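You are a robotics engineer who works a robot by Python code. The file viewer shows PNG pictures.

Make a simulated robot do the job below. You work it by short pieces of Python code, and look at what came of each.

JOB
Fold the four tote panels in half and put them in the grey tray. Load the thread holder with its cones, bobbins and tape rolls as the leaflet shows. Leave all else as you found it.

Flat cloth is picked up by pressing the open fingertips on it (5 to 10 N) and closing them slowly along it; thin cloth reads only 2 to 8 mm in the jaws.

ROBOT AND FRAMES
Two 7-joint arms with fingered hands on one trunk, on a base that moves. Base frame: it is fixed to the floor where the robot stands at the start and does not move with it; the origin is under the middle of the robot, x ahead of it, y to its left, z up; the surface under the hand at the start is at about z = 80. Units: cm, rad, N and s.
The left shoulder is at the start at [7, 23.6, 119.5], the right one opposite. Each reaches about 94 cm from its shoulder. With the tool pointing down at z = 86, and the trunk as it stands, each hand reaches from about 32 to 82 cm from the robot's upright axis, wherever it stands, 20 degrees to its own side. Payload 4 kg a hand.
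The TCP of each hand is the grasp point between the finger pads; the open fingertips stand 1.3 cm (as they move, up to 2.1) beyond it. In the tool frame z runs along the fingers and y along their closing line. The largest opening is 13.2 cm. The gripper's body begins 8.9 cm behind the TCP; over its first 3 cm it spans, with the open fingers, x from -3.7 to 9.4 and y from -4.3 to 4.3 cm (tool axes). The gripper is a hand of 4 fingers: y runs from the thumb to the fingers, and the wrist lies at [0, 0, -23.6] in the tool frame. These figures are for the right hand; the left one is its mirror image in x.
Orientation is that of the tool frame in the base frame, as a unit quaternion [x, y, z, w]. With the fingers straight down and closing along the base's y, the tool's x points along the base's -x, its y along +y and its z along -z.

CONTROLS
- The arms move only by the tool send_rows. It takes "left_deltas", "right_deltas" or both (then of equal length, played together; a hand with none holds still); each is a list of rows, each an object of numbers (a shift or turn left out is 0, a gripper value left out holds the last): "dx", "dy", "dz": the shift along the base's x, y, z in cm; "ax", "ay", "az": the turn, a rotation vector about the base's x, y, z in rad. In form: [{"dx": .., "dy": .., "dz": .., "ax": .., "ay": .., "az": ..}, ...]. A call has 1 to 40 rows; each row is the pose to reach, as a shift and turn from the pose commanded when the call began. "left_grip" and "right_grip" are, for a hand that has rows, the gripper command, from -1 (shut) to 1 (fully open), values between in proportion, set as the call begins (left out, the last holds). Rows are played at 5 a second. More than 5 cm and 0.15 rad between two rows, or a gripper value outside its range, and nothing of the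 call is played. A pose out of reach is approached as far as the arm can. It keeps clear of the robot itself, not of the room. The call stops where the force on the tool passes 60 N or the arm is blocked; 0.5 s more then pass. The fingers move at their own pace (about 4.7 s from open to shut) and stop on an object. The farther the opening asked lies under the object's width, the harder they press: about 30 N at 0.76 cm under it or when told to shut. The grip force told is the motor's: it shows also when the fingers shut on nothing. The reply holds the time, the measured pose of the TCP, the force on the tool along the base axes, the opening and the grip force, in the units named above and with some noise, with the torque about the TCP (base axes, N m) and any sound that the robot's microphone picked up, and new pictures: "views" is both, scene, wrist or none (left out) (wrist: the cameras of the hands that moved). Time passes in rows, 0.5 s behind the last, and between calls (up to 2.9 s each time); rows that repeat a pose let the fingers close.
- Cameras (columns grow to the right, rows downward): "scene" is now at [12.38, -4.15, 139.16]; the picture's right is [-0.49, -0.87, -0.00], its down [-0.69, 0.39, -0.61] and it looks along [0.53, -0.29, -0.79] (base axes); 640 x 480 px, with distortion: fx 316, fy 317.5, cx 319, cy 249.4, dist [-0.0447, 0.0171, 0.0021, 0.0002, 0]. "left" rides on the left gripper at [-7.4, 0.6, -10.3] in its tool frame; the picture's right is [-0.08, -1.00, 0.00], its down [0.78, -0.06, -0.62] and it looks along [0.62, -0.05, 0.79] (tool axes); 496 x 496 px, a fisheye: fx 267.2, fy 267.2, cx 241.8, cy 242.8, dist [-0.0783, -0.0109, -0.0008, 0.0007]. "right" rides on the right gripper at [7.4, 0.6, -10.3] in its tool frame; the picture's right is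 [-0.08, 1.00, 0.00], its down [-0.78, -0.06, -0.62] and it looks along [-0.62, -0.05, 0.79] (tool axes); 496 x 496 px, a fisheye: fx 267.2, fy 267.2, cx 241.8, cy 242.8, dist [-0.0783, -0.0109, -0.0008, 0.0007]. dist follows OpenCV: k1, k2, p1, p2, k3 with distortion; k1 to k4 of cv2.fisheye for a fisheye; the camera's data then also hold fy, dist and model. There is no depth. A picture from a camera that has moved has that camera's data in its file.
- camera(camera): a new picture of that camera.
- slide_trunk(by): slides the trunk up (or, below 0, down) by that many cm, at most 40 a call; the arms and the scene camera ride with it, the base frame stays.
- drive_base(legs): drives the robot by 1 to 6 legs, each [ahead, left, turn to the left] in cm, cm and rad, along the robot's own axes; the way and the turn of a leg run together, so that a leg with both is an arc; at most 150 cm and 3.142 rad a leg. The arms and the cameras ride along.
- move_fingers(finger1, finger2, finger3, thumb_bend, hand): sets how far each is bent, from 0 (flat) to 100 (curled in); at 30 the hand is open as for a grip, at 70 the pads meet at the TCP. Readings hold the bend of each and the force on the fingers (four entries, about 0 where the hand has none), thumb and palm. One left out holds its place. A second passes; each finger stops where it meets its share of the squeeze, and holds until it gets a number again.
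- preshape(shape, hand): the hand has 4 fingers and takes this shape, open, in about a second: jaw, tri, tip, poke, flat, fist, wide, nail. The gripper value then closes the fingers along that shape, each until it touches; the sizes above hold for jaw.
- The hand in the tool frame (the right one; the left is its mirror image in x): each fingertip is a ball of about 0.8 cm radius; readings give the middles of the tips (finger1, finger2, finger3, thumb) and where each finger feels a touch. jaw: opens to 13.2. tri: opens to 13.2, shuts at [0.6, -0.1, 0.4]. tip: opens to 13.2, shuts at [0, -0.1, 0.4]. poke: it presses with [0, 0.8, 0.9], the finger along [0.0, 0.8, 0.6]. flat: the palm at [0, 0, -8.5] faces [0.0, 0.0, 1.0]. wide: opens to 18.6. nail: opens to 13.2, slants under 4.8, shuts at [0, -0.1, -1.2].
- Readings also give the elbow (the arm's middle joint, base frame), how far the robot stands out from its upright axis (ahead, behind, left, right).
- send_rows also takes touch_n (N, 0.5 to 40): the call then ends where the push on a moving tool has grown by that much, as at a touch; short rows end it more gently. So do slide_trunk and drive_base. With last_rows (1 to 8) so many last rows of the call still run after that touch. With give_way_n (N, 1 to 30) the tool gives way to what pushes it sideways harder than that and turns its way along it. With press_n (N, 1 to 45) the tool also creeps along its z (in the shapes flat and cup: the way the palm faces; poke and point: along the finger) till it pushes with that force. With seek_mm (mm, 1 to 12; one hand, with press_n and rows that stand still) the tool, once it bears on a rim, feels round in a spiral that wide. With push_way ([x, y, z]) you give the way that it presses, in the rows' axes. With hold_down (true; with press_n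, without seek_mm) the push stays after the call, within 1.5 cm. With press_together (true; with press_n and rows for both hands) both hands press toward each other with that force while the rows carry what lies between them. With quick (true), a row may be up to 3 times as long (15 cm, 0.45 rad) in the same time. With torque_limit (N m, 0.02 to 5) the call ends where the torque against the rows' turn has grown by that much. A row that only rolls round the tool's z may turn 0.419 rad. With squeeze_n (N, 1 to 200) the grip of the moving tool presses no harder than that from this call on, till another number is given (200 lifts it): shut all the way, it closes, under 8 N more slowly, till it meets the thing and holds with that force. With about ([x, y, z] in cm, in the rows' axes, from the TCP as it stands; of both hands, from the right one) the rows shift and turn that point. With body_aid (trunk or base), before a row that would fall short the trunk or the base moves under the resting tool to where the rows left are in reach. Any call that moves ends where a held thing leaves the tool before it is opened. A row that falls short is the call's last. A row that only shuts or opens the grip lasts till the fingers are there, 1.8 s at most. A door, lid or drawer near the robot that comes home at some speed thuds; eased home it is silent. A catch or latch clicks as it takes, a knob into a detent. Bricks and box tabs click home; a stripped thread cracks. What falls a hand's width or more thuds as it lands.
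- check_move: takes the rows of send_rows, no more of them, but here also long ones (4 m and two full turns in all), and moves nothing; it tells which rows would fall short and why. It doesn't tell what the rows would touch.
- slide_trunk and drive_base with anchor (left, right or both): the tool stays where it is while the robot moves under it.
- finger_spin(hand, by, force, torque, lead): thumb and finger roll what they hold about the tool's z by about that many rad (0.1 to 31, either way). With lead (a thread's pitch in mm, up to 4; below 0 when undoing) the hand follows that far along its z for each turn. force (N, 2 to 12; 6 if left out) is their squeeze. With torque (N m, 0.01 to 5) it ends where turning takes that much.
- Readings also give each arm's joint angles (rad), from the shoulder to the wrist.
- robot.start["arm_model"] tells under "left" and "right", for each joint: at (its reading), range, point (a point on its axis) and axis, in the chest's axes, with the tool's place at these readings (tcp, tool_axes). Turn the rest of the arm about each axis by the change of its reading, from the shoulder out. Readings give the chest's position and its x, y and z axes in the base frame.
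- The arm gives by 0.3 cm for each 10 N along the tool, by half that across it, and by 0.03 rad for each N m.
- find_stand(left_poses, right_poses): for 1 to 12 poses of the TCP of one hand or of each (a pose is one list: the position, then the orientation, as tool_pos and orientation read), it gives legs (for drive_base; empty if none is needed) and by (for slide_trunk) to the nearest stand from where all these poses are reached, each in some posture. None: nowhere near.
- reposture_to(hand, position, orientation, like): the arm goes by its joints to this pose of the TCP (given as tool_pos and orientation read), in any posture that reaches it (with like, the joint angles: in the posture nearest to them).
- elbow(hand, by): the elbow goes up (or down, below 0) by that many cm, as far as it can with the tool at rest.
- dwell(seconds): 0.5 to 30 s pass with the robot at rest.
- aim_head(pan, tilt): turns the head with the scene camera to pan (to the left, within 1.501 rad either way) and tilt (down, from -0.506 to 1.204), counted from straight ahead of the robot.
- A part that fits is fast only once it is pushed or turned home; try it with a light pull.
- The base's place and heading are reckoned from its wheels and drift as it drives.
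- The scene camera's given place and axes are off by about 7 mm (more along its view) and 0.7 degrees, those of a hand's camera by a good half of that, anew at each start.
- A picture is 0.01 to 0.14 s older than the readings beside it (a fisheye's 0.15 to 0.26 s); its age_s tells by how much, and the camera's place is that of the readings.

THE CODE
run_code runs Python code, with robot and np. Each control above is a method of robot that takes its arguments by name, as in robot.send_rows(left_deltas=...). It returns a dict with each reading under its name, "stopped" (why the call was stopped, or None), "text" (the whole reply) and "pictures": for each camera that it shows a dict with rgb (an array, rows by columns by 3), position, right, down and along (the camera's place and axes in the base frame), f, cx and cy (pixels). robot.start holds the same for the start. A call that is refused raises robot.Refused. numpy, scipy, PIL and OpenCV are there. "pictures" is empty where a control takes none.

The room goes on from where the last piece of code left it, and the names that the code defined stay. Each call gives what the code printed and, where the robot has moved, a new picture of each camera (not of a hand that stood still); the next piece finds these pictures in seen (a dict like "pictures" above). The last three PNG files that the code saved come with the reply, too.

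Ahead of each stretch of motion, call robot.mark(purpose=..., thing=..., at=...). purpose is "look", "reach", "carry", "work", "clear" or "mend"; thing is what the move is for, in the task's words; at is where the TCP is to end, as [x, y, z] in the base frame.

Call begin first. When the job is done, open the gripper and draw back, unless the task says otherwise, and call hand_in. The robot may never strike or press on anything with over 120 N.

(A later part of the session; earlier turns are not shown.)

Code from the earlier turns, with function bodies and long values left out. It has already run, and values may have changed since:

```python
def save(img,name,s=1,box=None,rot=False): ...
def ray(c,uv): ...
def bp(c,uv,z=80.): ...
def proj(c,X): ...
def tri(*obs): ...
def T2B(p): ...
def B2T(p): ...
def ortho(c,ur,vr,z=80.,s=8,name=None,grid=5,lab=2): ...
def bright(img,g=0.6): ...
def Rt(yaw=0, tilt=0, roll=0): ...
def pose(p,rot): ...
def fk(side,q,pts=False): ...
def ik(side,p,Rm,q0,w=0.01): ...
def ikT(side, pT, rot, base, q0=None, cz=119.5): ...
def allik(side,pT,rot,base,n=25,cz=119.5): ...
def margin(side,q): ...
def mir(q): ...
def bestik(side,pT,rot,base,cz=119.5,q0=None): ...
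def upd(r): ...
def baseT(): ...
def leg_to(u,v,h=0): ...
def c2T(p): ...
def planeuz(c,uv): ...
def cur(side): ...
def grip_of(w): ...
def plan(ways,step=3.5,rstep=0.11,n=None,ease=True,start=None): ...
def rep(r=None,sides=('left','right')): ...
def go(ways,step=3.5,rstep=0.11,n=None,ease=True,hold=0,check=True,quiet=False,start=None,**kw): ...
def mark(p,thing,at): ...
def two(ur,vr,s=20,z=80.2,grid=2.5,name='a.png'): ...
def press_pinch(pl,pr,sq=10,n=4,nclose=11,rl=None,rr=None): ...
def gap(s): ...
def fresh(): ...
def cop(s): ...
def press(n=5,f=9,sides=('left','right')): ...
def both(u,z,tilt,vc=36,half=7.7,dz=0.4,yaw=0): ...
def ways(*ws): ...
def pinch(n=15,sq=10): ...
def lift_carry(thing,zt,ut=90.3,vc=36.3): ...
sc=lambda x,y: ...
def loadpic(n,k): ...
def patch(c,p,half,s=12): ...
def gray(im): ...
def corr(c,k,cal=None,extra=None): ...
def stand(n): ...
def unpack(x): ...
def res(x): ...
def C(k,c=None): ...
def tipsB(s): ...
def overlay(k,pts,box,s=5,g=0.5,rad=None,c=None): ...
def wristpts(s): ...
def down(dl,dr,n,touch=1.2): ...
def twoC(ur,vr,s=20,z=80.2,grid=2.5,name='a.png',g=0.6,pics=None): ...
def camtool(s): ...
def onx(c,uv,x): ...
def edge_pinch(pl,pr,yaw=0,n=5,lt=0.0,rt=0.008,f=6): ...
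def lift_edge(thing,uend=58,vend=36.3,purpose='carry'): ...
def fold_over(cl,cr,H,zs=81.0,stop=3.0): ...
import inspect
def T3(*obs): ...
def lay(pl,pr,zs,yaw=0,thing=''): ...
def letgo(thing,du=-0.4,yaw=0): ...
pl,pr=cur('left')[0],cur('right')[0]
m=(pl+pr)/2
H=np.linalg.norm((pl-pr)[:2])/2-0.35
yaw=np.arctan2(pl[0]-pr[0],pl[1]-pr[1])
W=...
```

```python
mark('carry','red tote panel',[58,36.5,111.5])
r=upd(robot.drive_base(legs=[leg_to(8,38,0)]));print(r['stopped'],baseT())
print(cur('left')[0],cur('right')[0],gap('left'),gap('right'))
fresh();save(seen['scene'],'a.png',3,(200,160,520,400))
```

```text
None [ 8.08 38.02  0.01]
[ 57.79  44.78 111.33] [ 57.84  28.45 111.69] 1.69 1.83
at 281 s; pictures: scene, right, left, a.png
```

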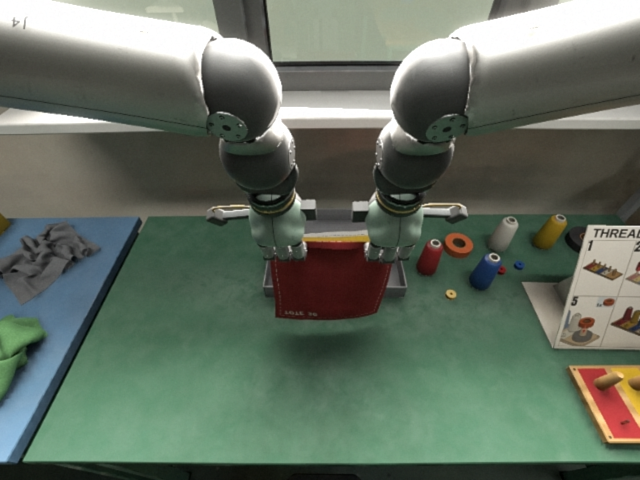

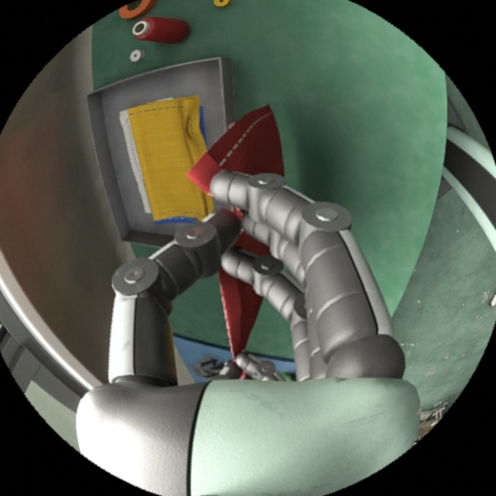

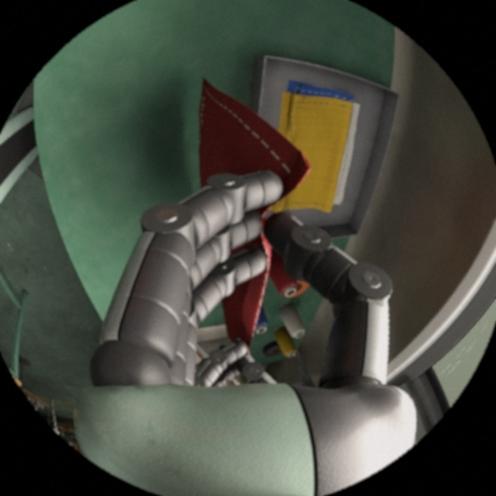

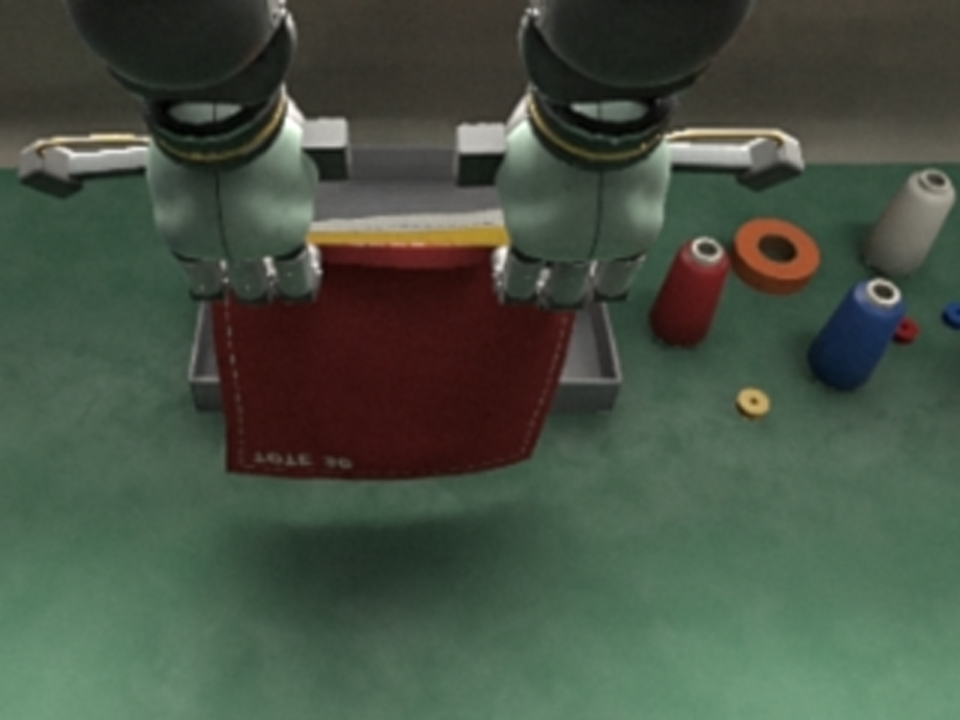

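```python
print(T3(('scene',(200+227/3,160+470/3)),('left',(204,79))));print(T3(('scene',(200+531/3,160+458/3)),('right',(268,105))))
twoC((64,100),(15,57),z=81.6,s=16,name='a.png')
save(bright(seen['right'],0.6),'b.png',4,(150,80,330,260));save(bright(seen['left'],0.6),'c.png',4,(170,60,350,240))
```

```text
(array([60.06, 50.25, 83.87]), array([0.15, 0.15]))
(array([61.66, 25.75, 83.88]), array([0.38, 0.38]))
at 281 s; pictures: a.png, b.png, c.png
```

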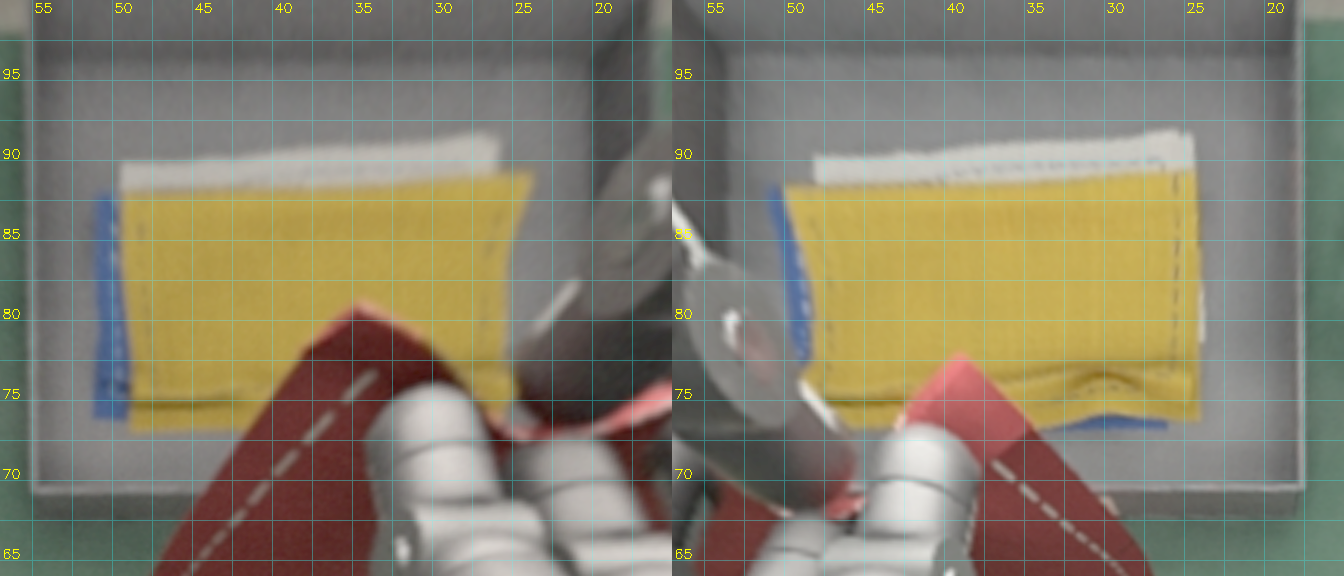

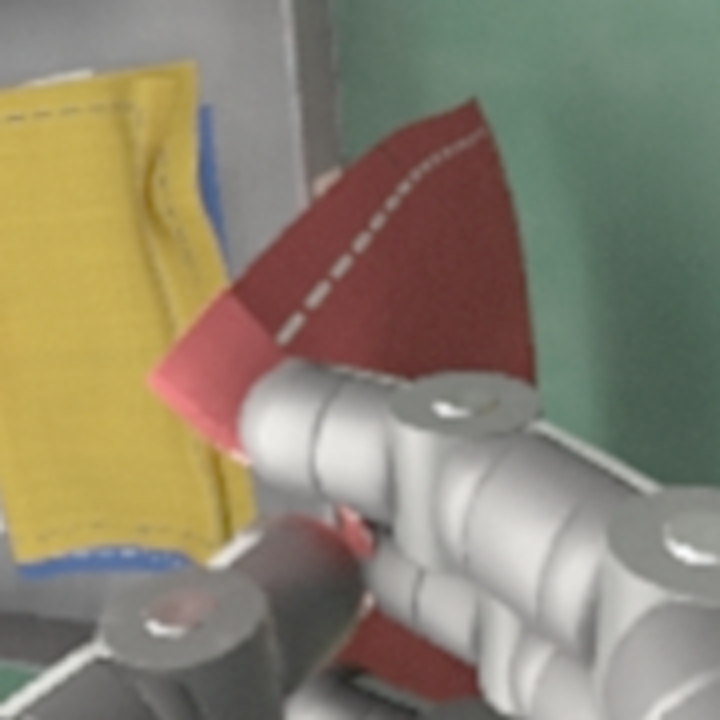

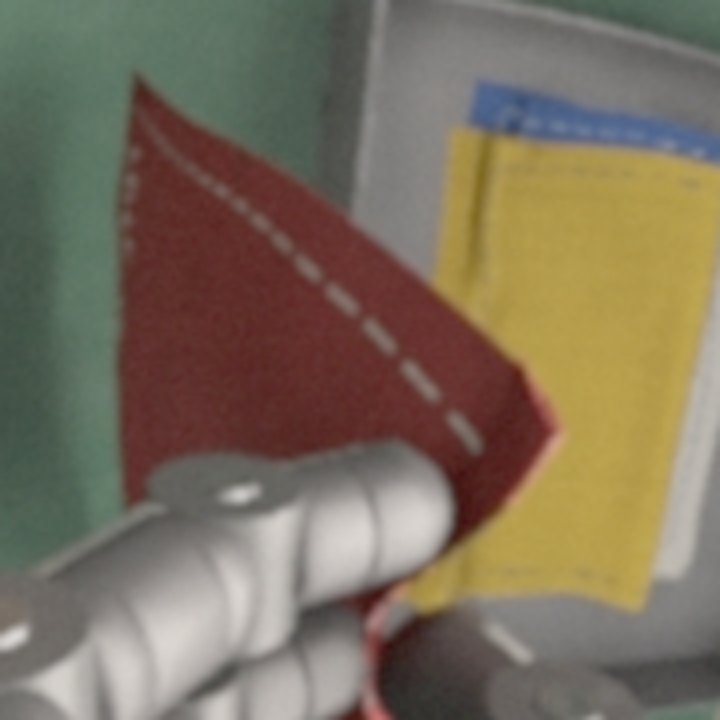

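```python
vc=35.7
mark('work','red tote panel',[83.3,vc,103.4])
W=ways(both(66,110,0.38,vc,H),both(74,107.9,0.45,vc,H),both(80,105.6,0.5,vc,H),both(83.3,103.4,0.52,vc,H))
r=go(W,step=1.7);print(gap('left'),gap('right'))
fresh();twoC((66,97),(19,55),z=81.6,name='a.png');save(bright(seen['right'],0.45),'b.png',2.2);save(bright(seen['left'],0.45),'c.png',2.2)
```

```text
> left joints allow a turn about the tool's z of: [2.793, -6.283]
  > right joints allow a turn about the tool's z of: [6.283, -2.793]
left T [ 83.29  43.92 103.35] F [-0.42 -0.58  0.5 ] w 0.23 gf 9.9 ff [0.1, 0.0, 0.0, 0.0, 0.0, 0.1] q [ 1.85  0.13 -2.14  1.22 -0.92 -0.04 -0.42]
right T [ 83.26  27.83 103.76] F [-0.51 -0.93  0.4 ] w 0.0 gf 10.2 ff [0.0, 0.0, 0.1, 0.1, 0.0, 0.0] q [ 1.88  0.24 -2.17  1.31 -0.9  -0.04 -0.45]
1.77 1.78
at 286 s; pictures: scene, right, left, a.png, b.png, c.png
```

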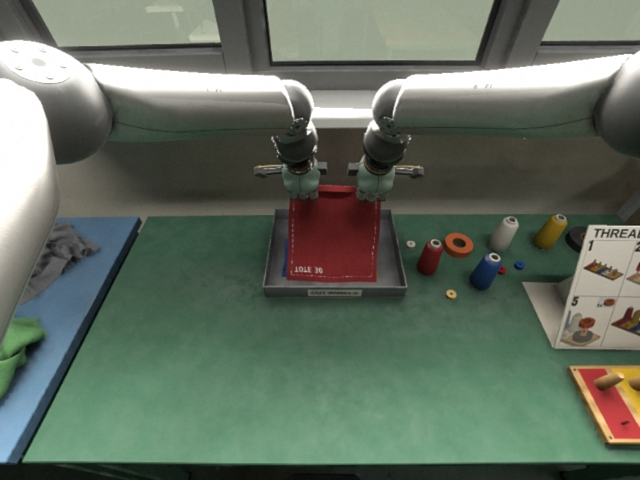

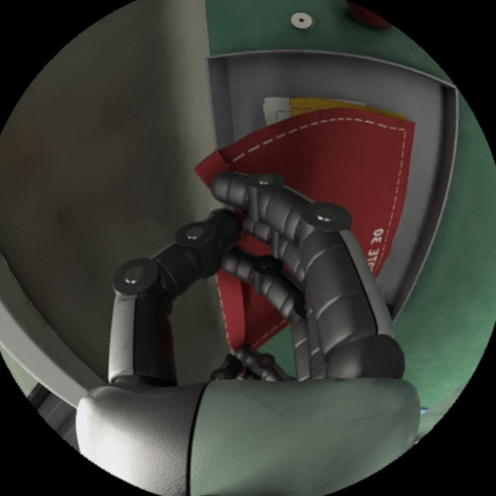

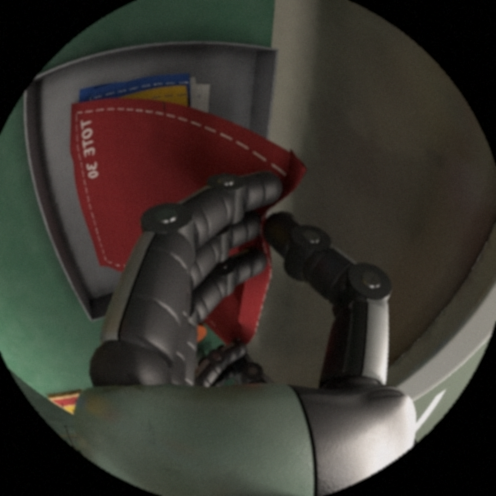

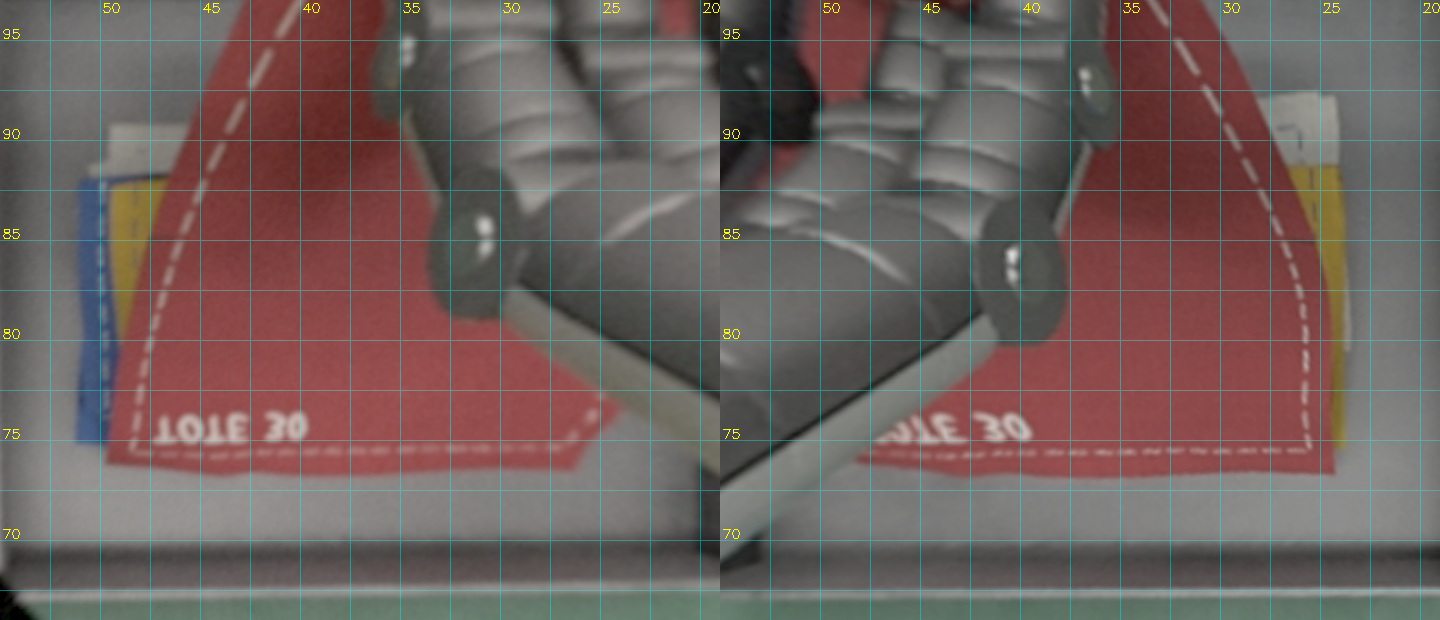

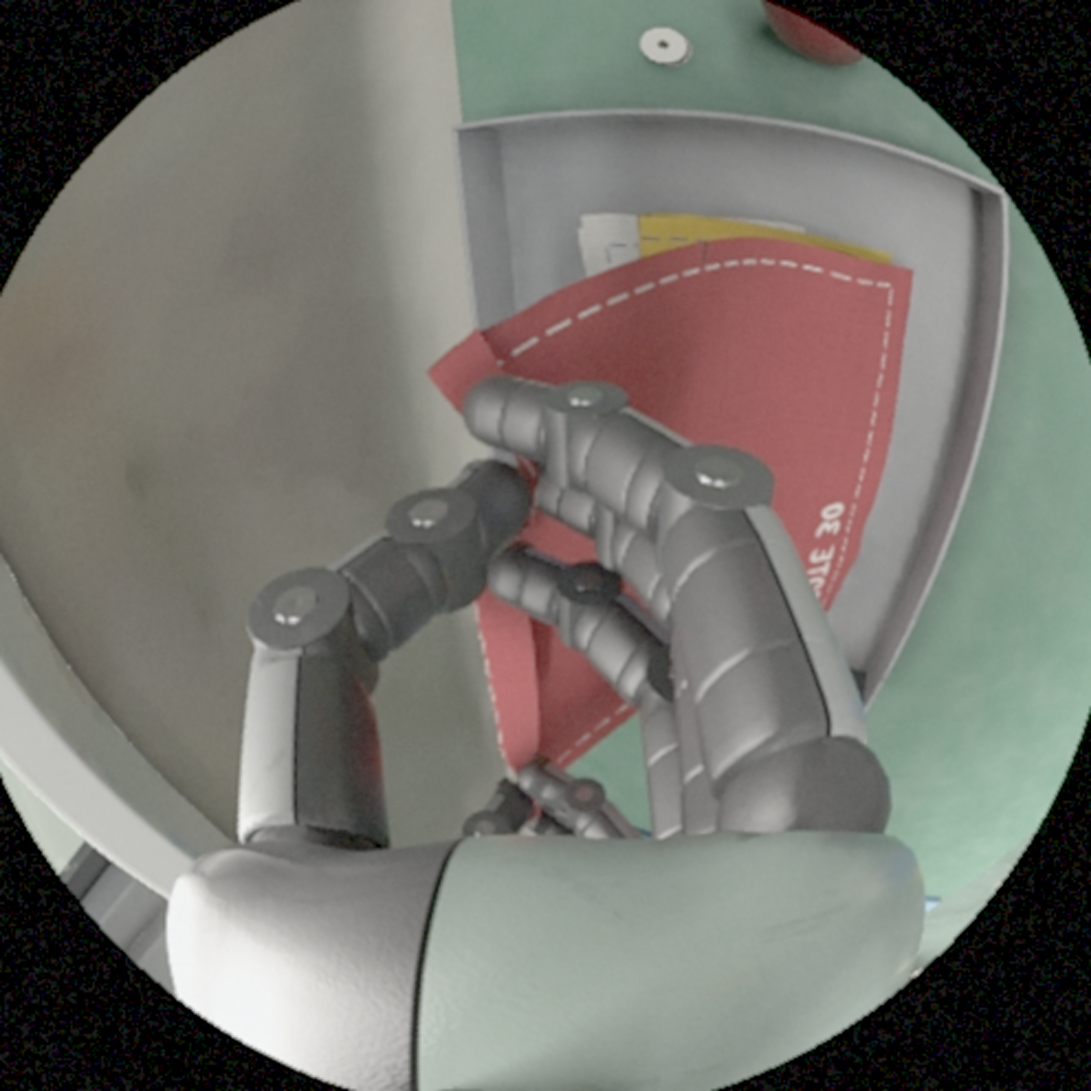

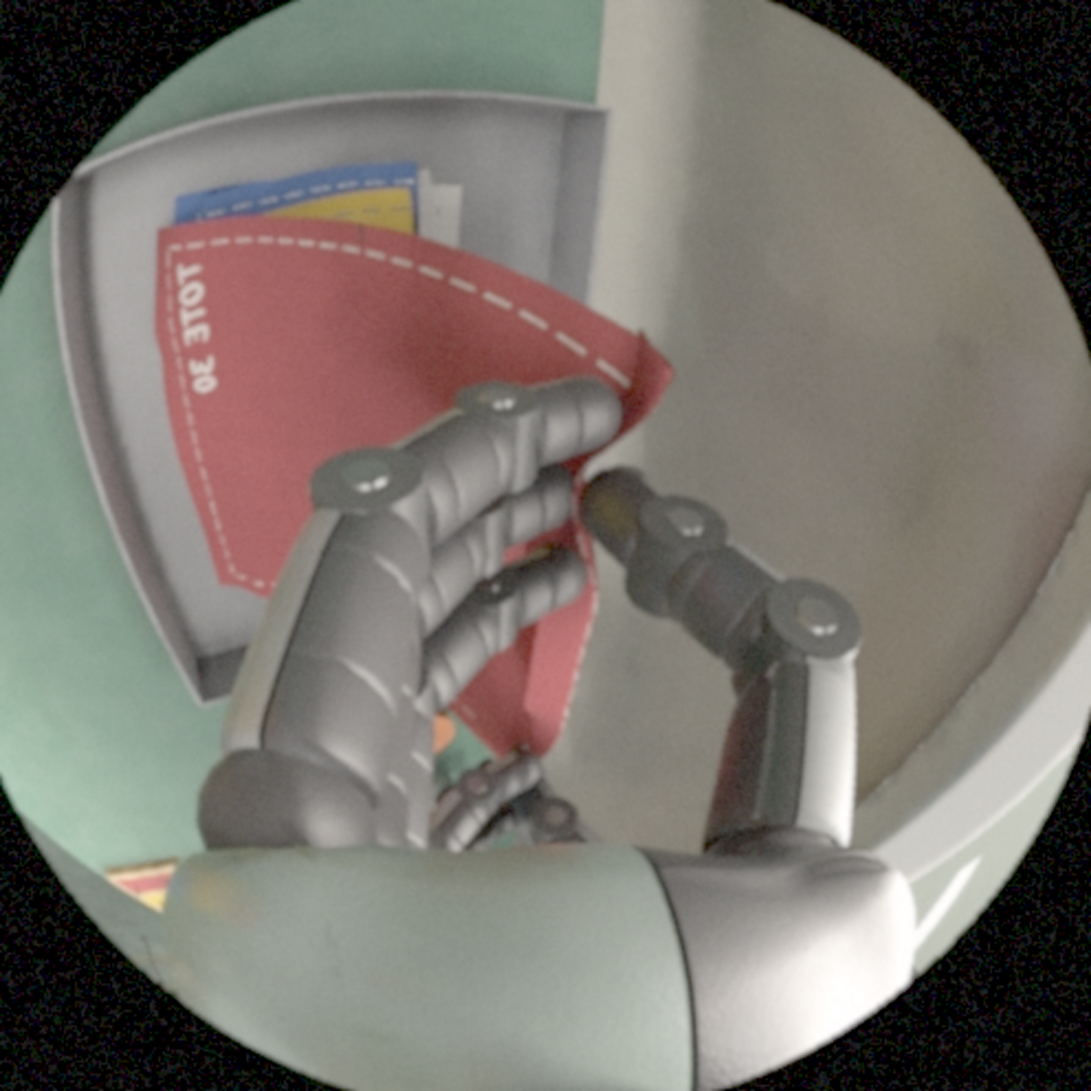

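```python
cl=np.array([73.8,49.7]);cr=np.array([73.3,24.3])
mark('work','red tote panel',[76.6,37,86.3])
fold_over(cl,cr,H,zs=82.0)
```

```text
> left joints allow a turn about the tool's z of: [2.793, -6.283]
  > right joints allow a turn about the tool's z of: [6.283, -2.793]
left T [76.68 45.05 86.29] F [-0.22  0.02  0.6 ] w 0.23 gf 10.3 ff [0.0, 0.0, 0.0, 0.1, 0.1, 0.1] q [ 1.57  0.15 -2.17  1.22 -0.82 -0.17 -0.46]
right T [76.43 28.86 86.79] F [-0.2  -0.61  0.2 ] w 0.0 gf 9.7 ff [0.1, 0.1, 0.0, 0.1, 0.0, 0.0] q [ 1.55  0.24 -2.1   1.28 -0.86 -0.23 -0.48]
1.77 1.78
at 291 s; pictures: scene, right, left, a.png, b.png, c.png
```

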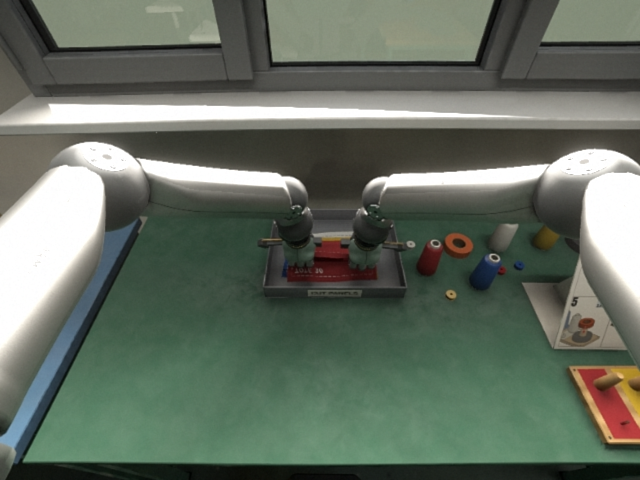

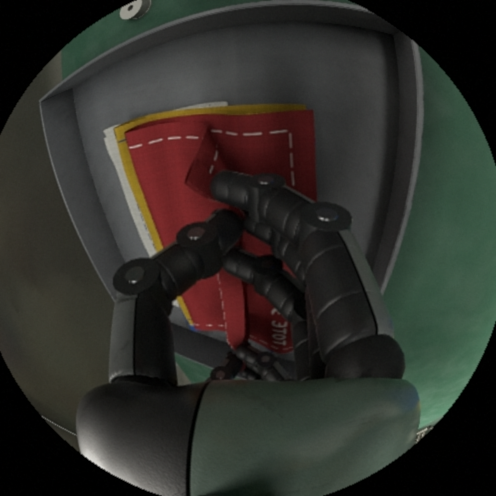

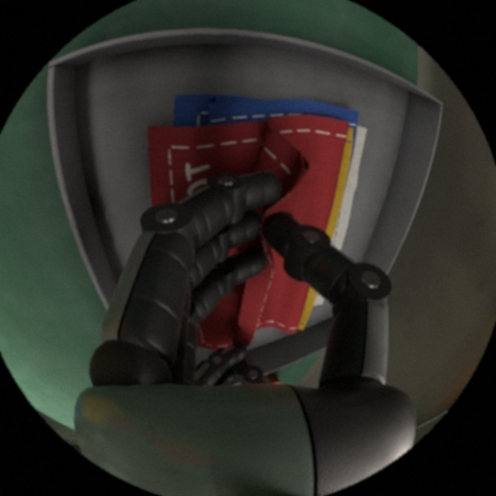

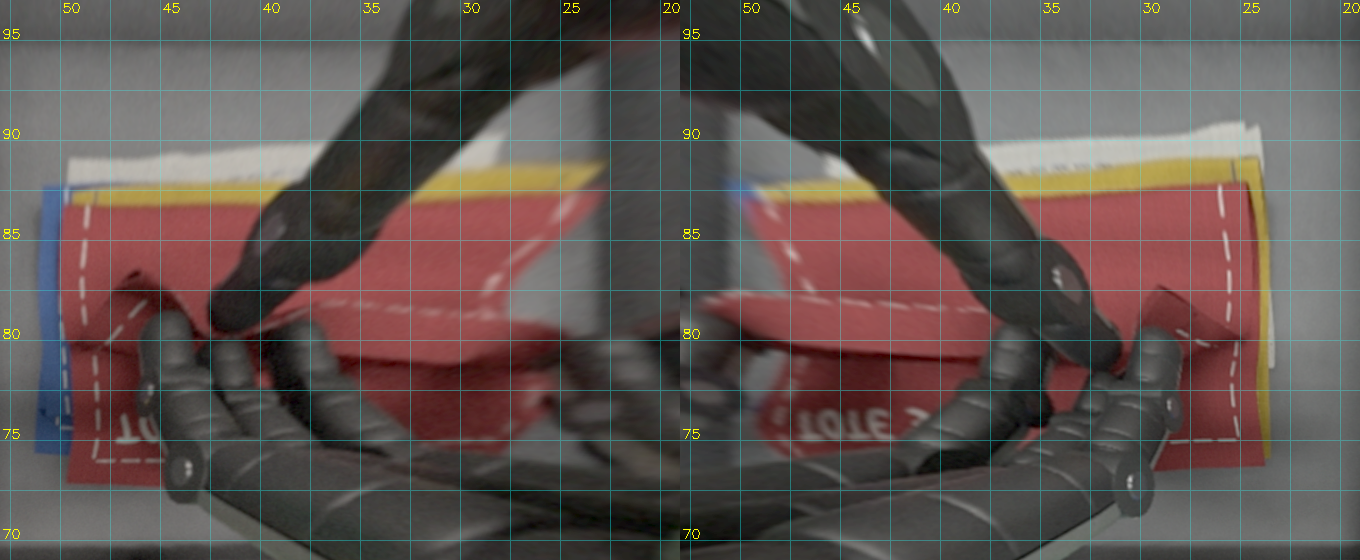

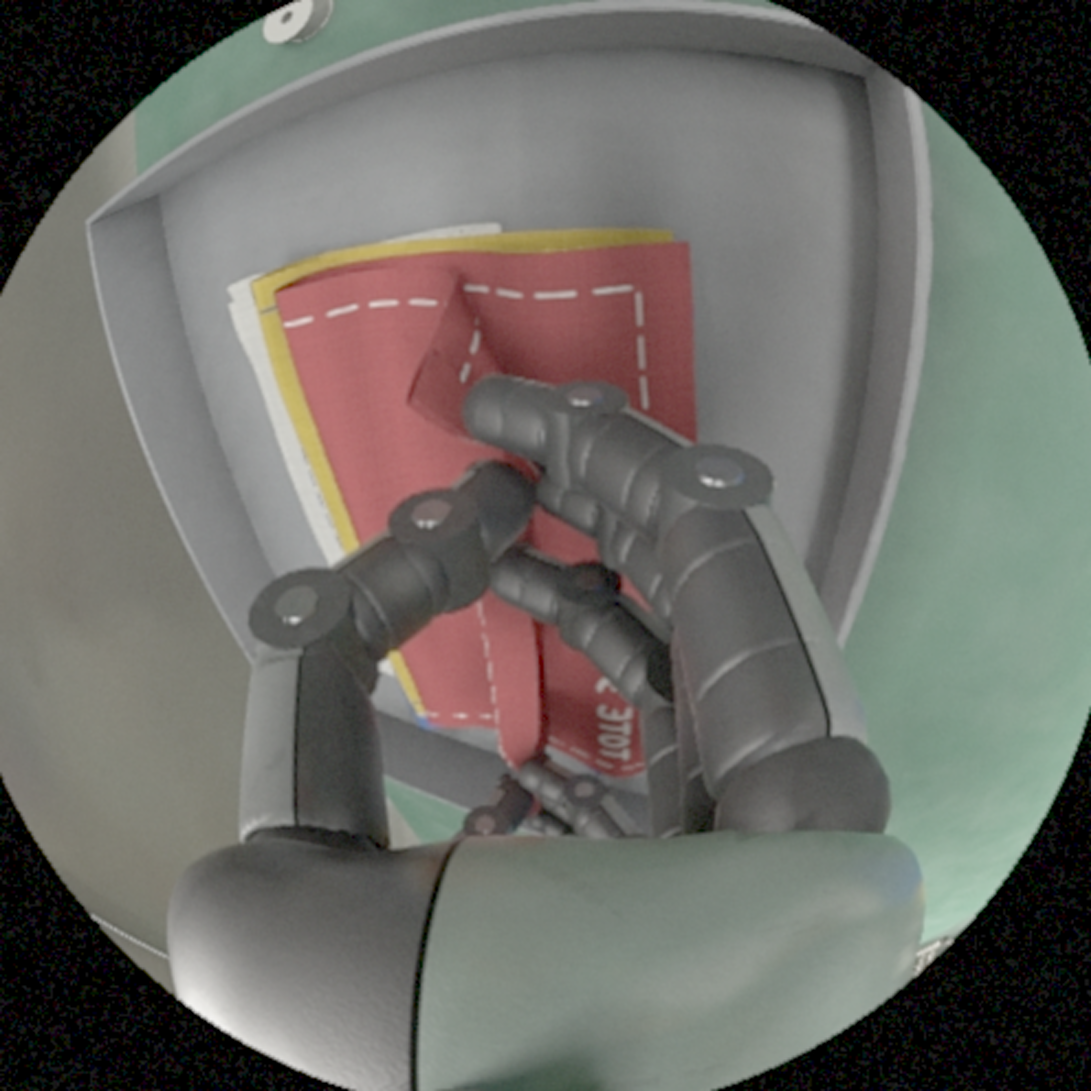

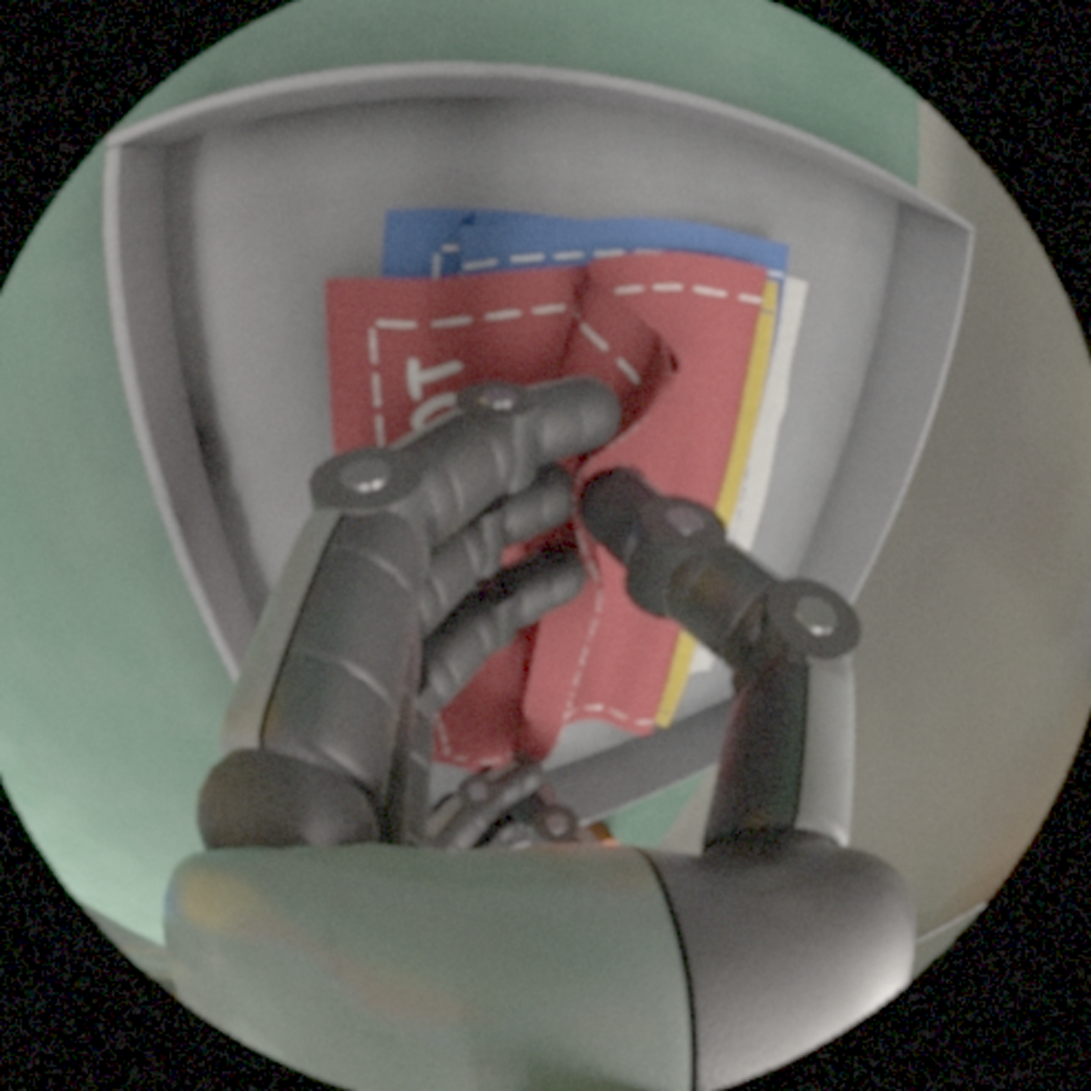

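```python
mark('work','red tote panel',[73.9,36.8,84.4])
r=go({'left':[([73.5,44.9,84.25],Rt(np.pi,0.2))],'right':[([74.4,28.65,84.65],Rt(np.pi,0.2))]},step=0.9,touch_n=3);print(r['stopped'])
fresh();twoC((67,95),(19,53),z=82,name='a.png');save(bright(seen['right'],0.45),'b.png',2.2);save(bright(seen['left'],0.45),'c.png',2.2)
```

```text
> left joints allow a turn about the tool's z of: [2.793, -6.283]
  > right joints allow a turn about the tool's z of: [6.283, -2.618]
left T [73.5  44.95 84.27] F [ 0.03 -0.09  0.5 ] w 0.23 gf 9.9 ff [0.1, 0.0, 0.1, 0.0, 0.1, 0.0] q [ 1.53  0.11 -2.15  1.11 -0.92  0.04 -0.5 ]
right T [74.39 28.71 84.61] F [-0.23 -0.83  0.2 ] w 0.0 gf 10.1 ff [0.1, 0.0, 0.0, 0.1, 0.0, 0.1] q [ 1.51  0.18 -2.09  1.11 -0.95  0.01 -0.56]
None
at 293 s; pictures: scene, right, left, a.png, b.png, c.png
```

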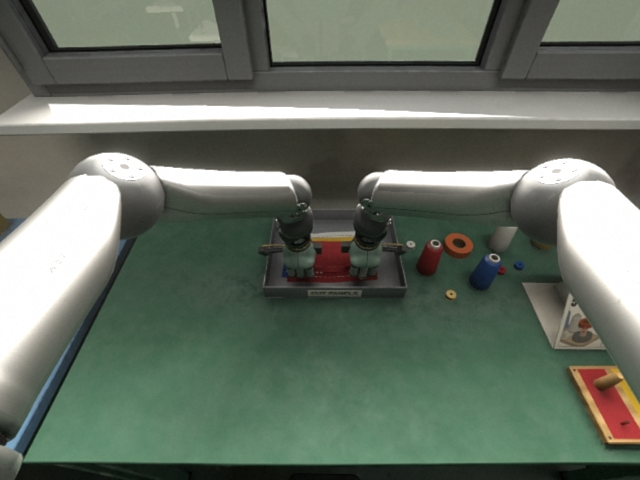

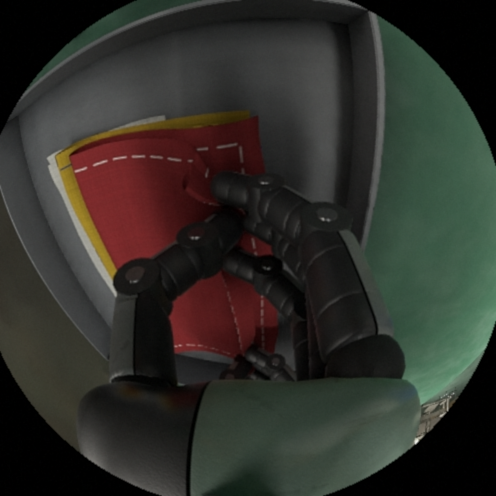

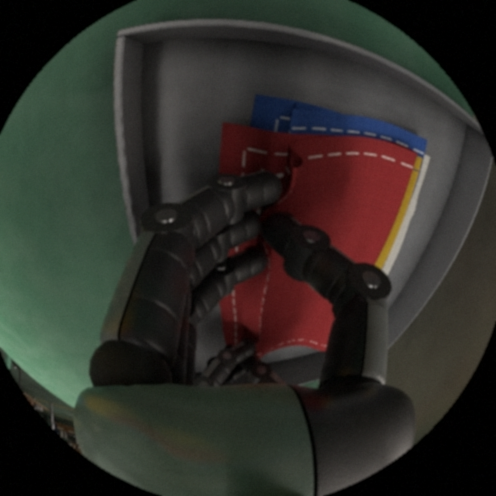

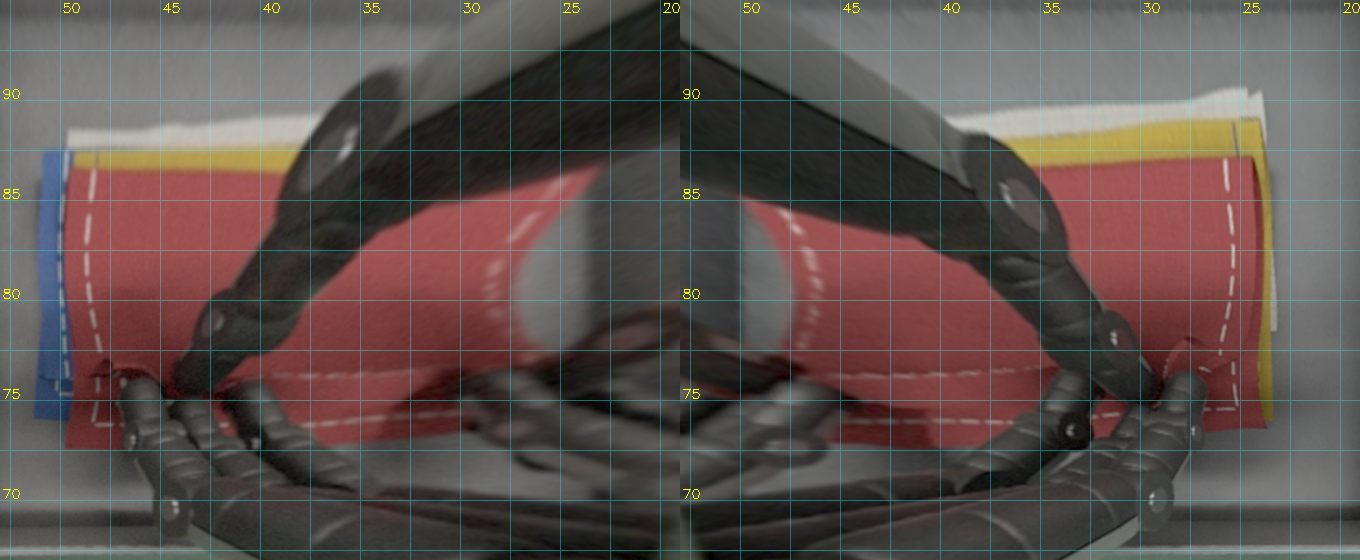

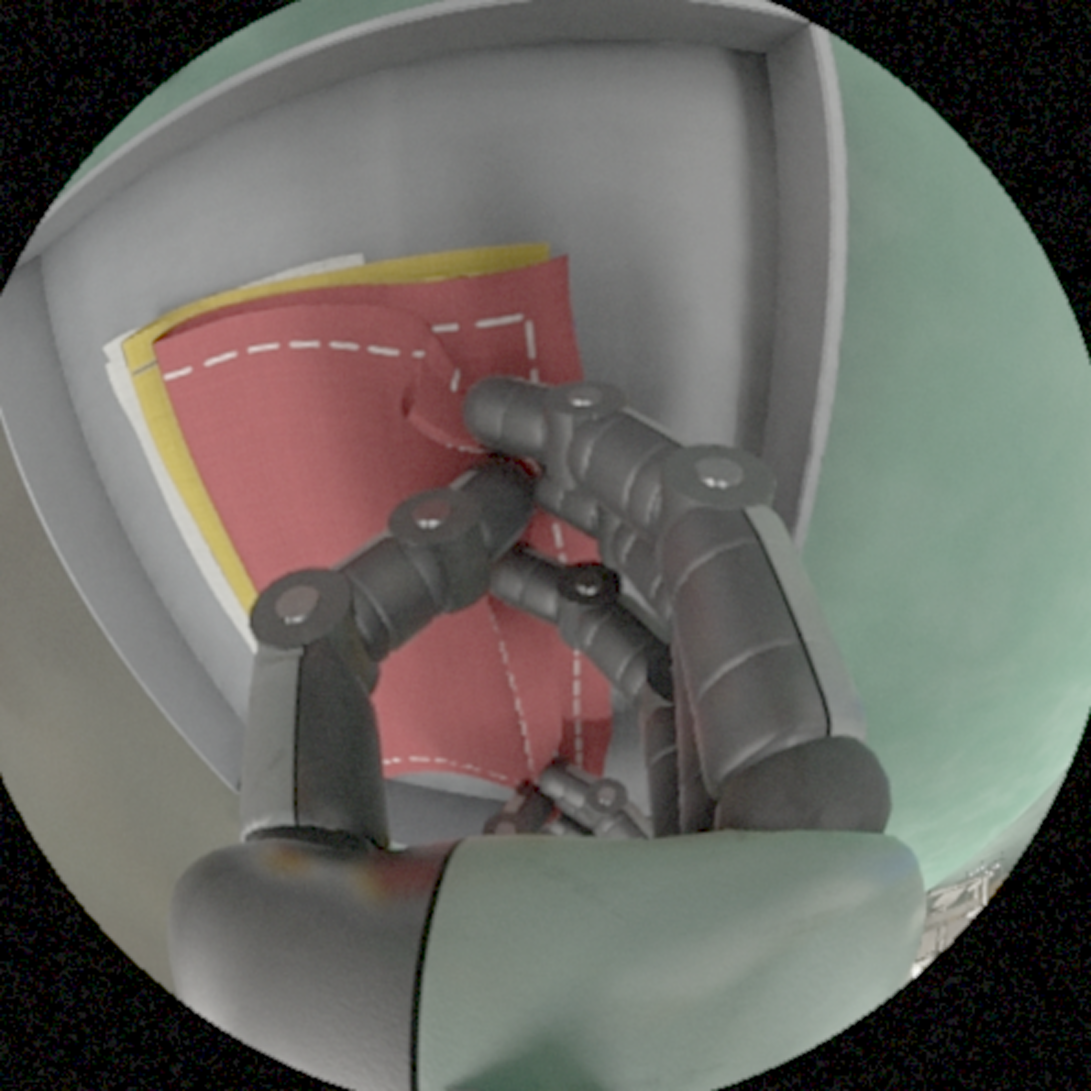

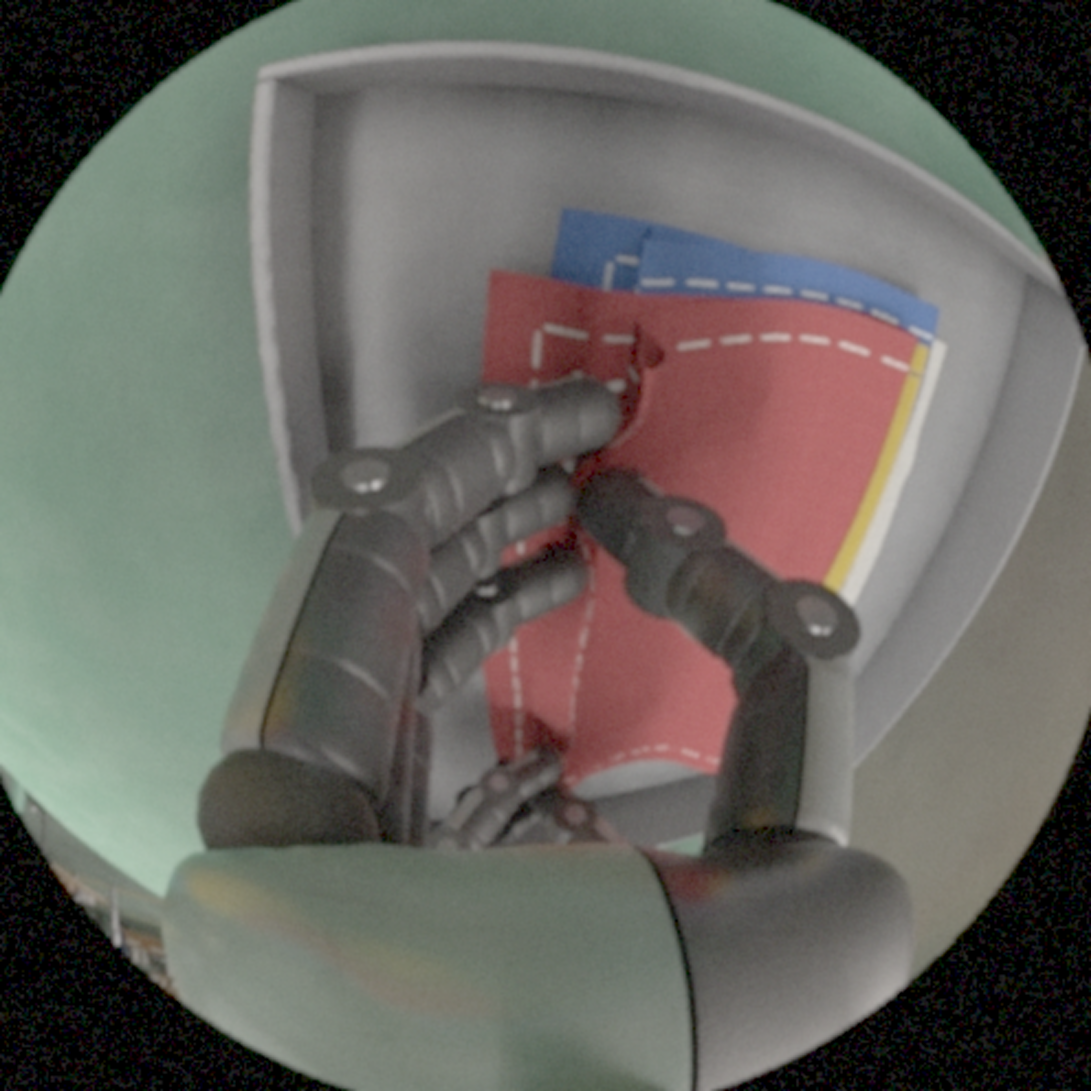

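```python
letgo('red tote panel',du=-0.5)
```

```text
> left joints allow a turn about the tool's z of: [2.793, -3.665]
  > right joints allow a turn about the tool's z of: [3.665, -2.793]
left T [72.03 45.01 92.33] F [-0.06 -0.13  0.7 ] w 3.65 gf 0.1 ff [0.1, 0.1, 0.0, 0.0, 0.0, 0.0] q [ 1.68  0.2  -2.07  1.33 -1.04  0.02 -0.41]
right T [72.92 28.71 92.57] F [ 0.09 -0.82 -0.1 ] w 3.57 gf 0.0 ff [0.1, 0.1, 0.0, 0.1, 0.0, 0.1] q [ 1.66  0.26 -2.02  1.32 -1.08  0.   -0.48]
at 296 s; pictures: scene, right, left, a.png, b.png, c.png
```

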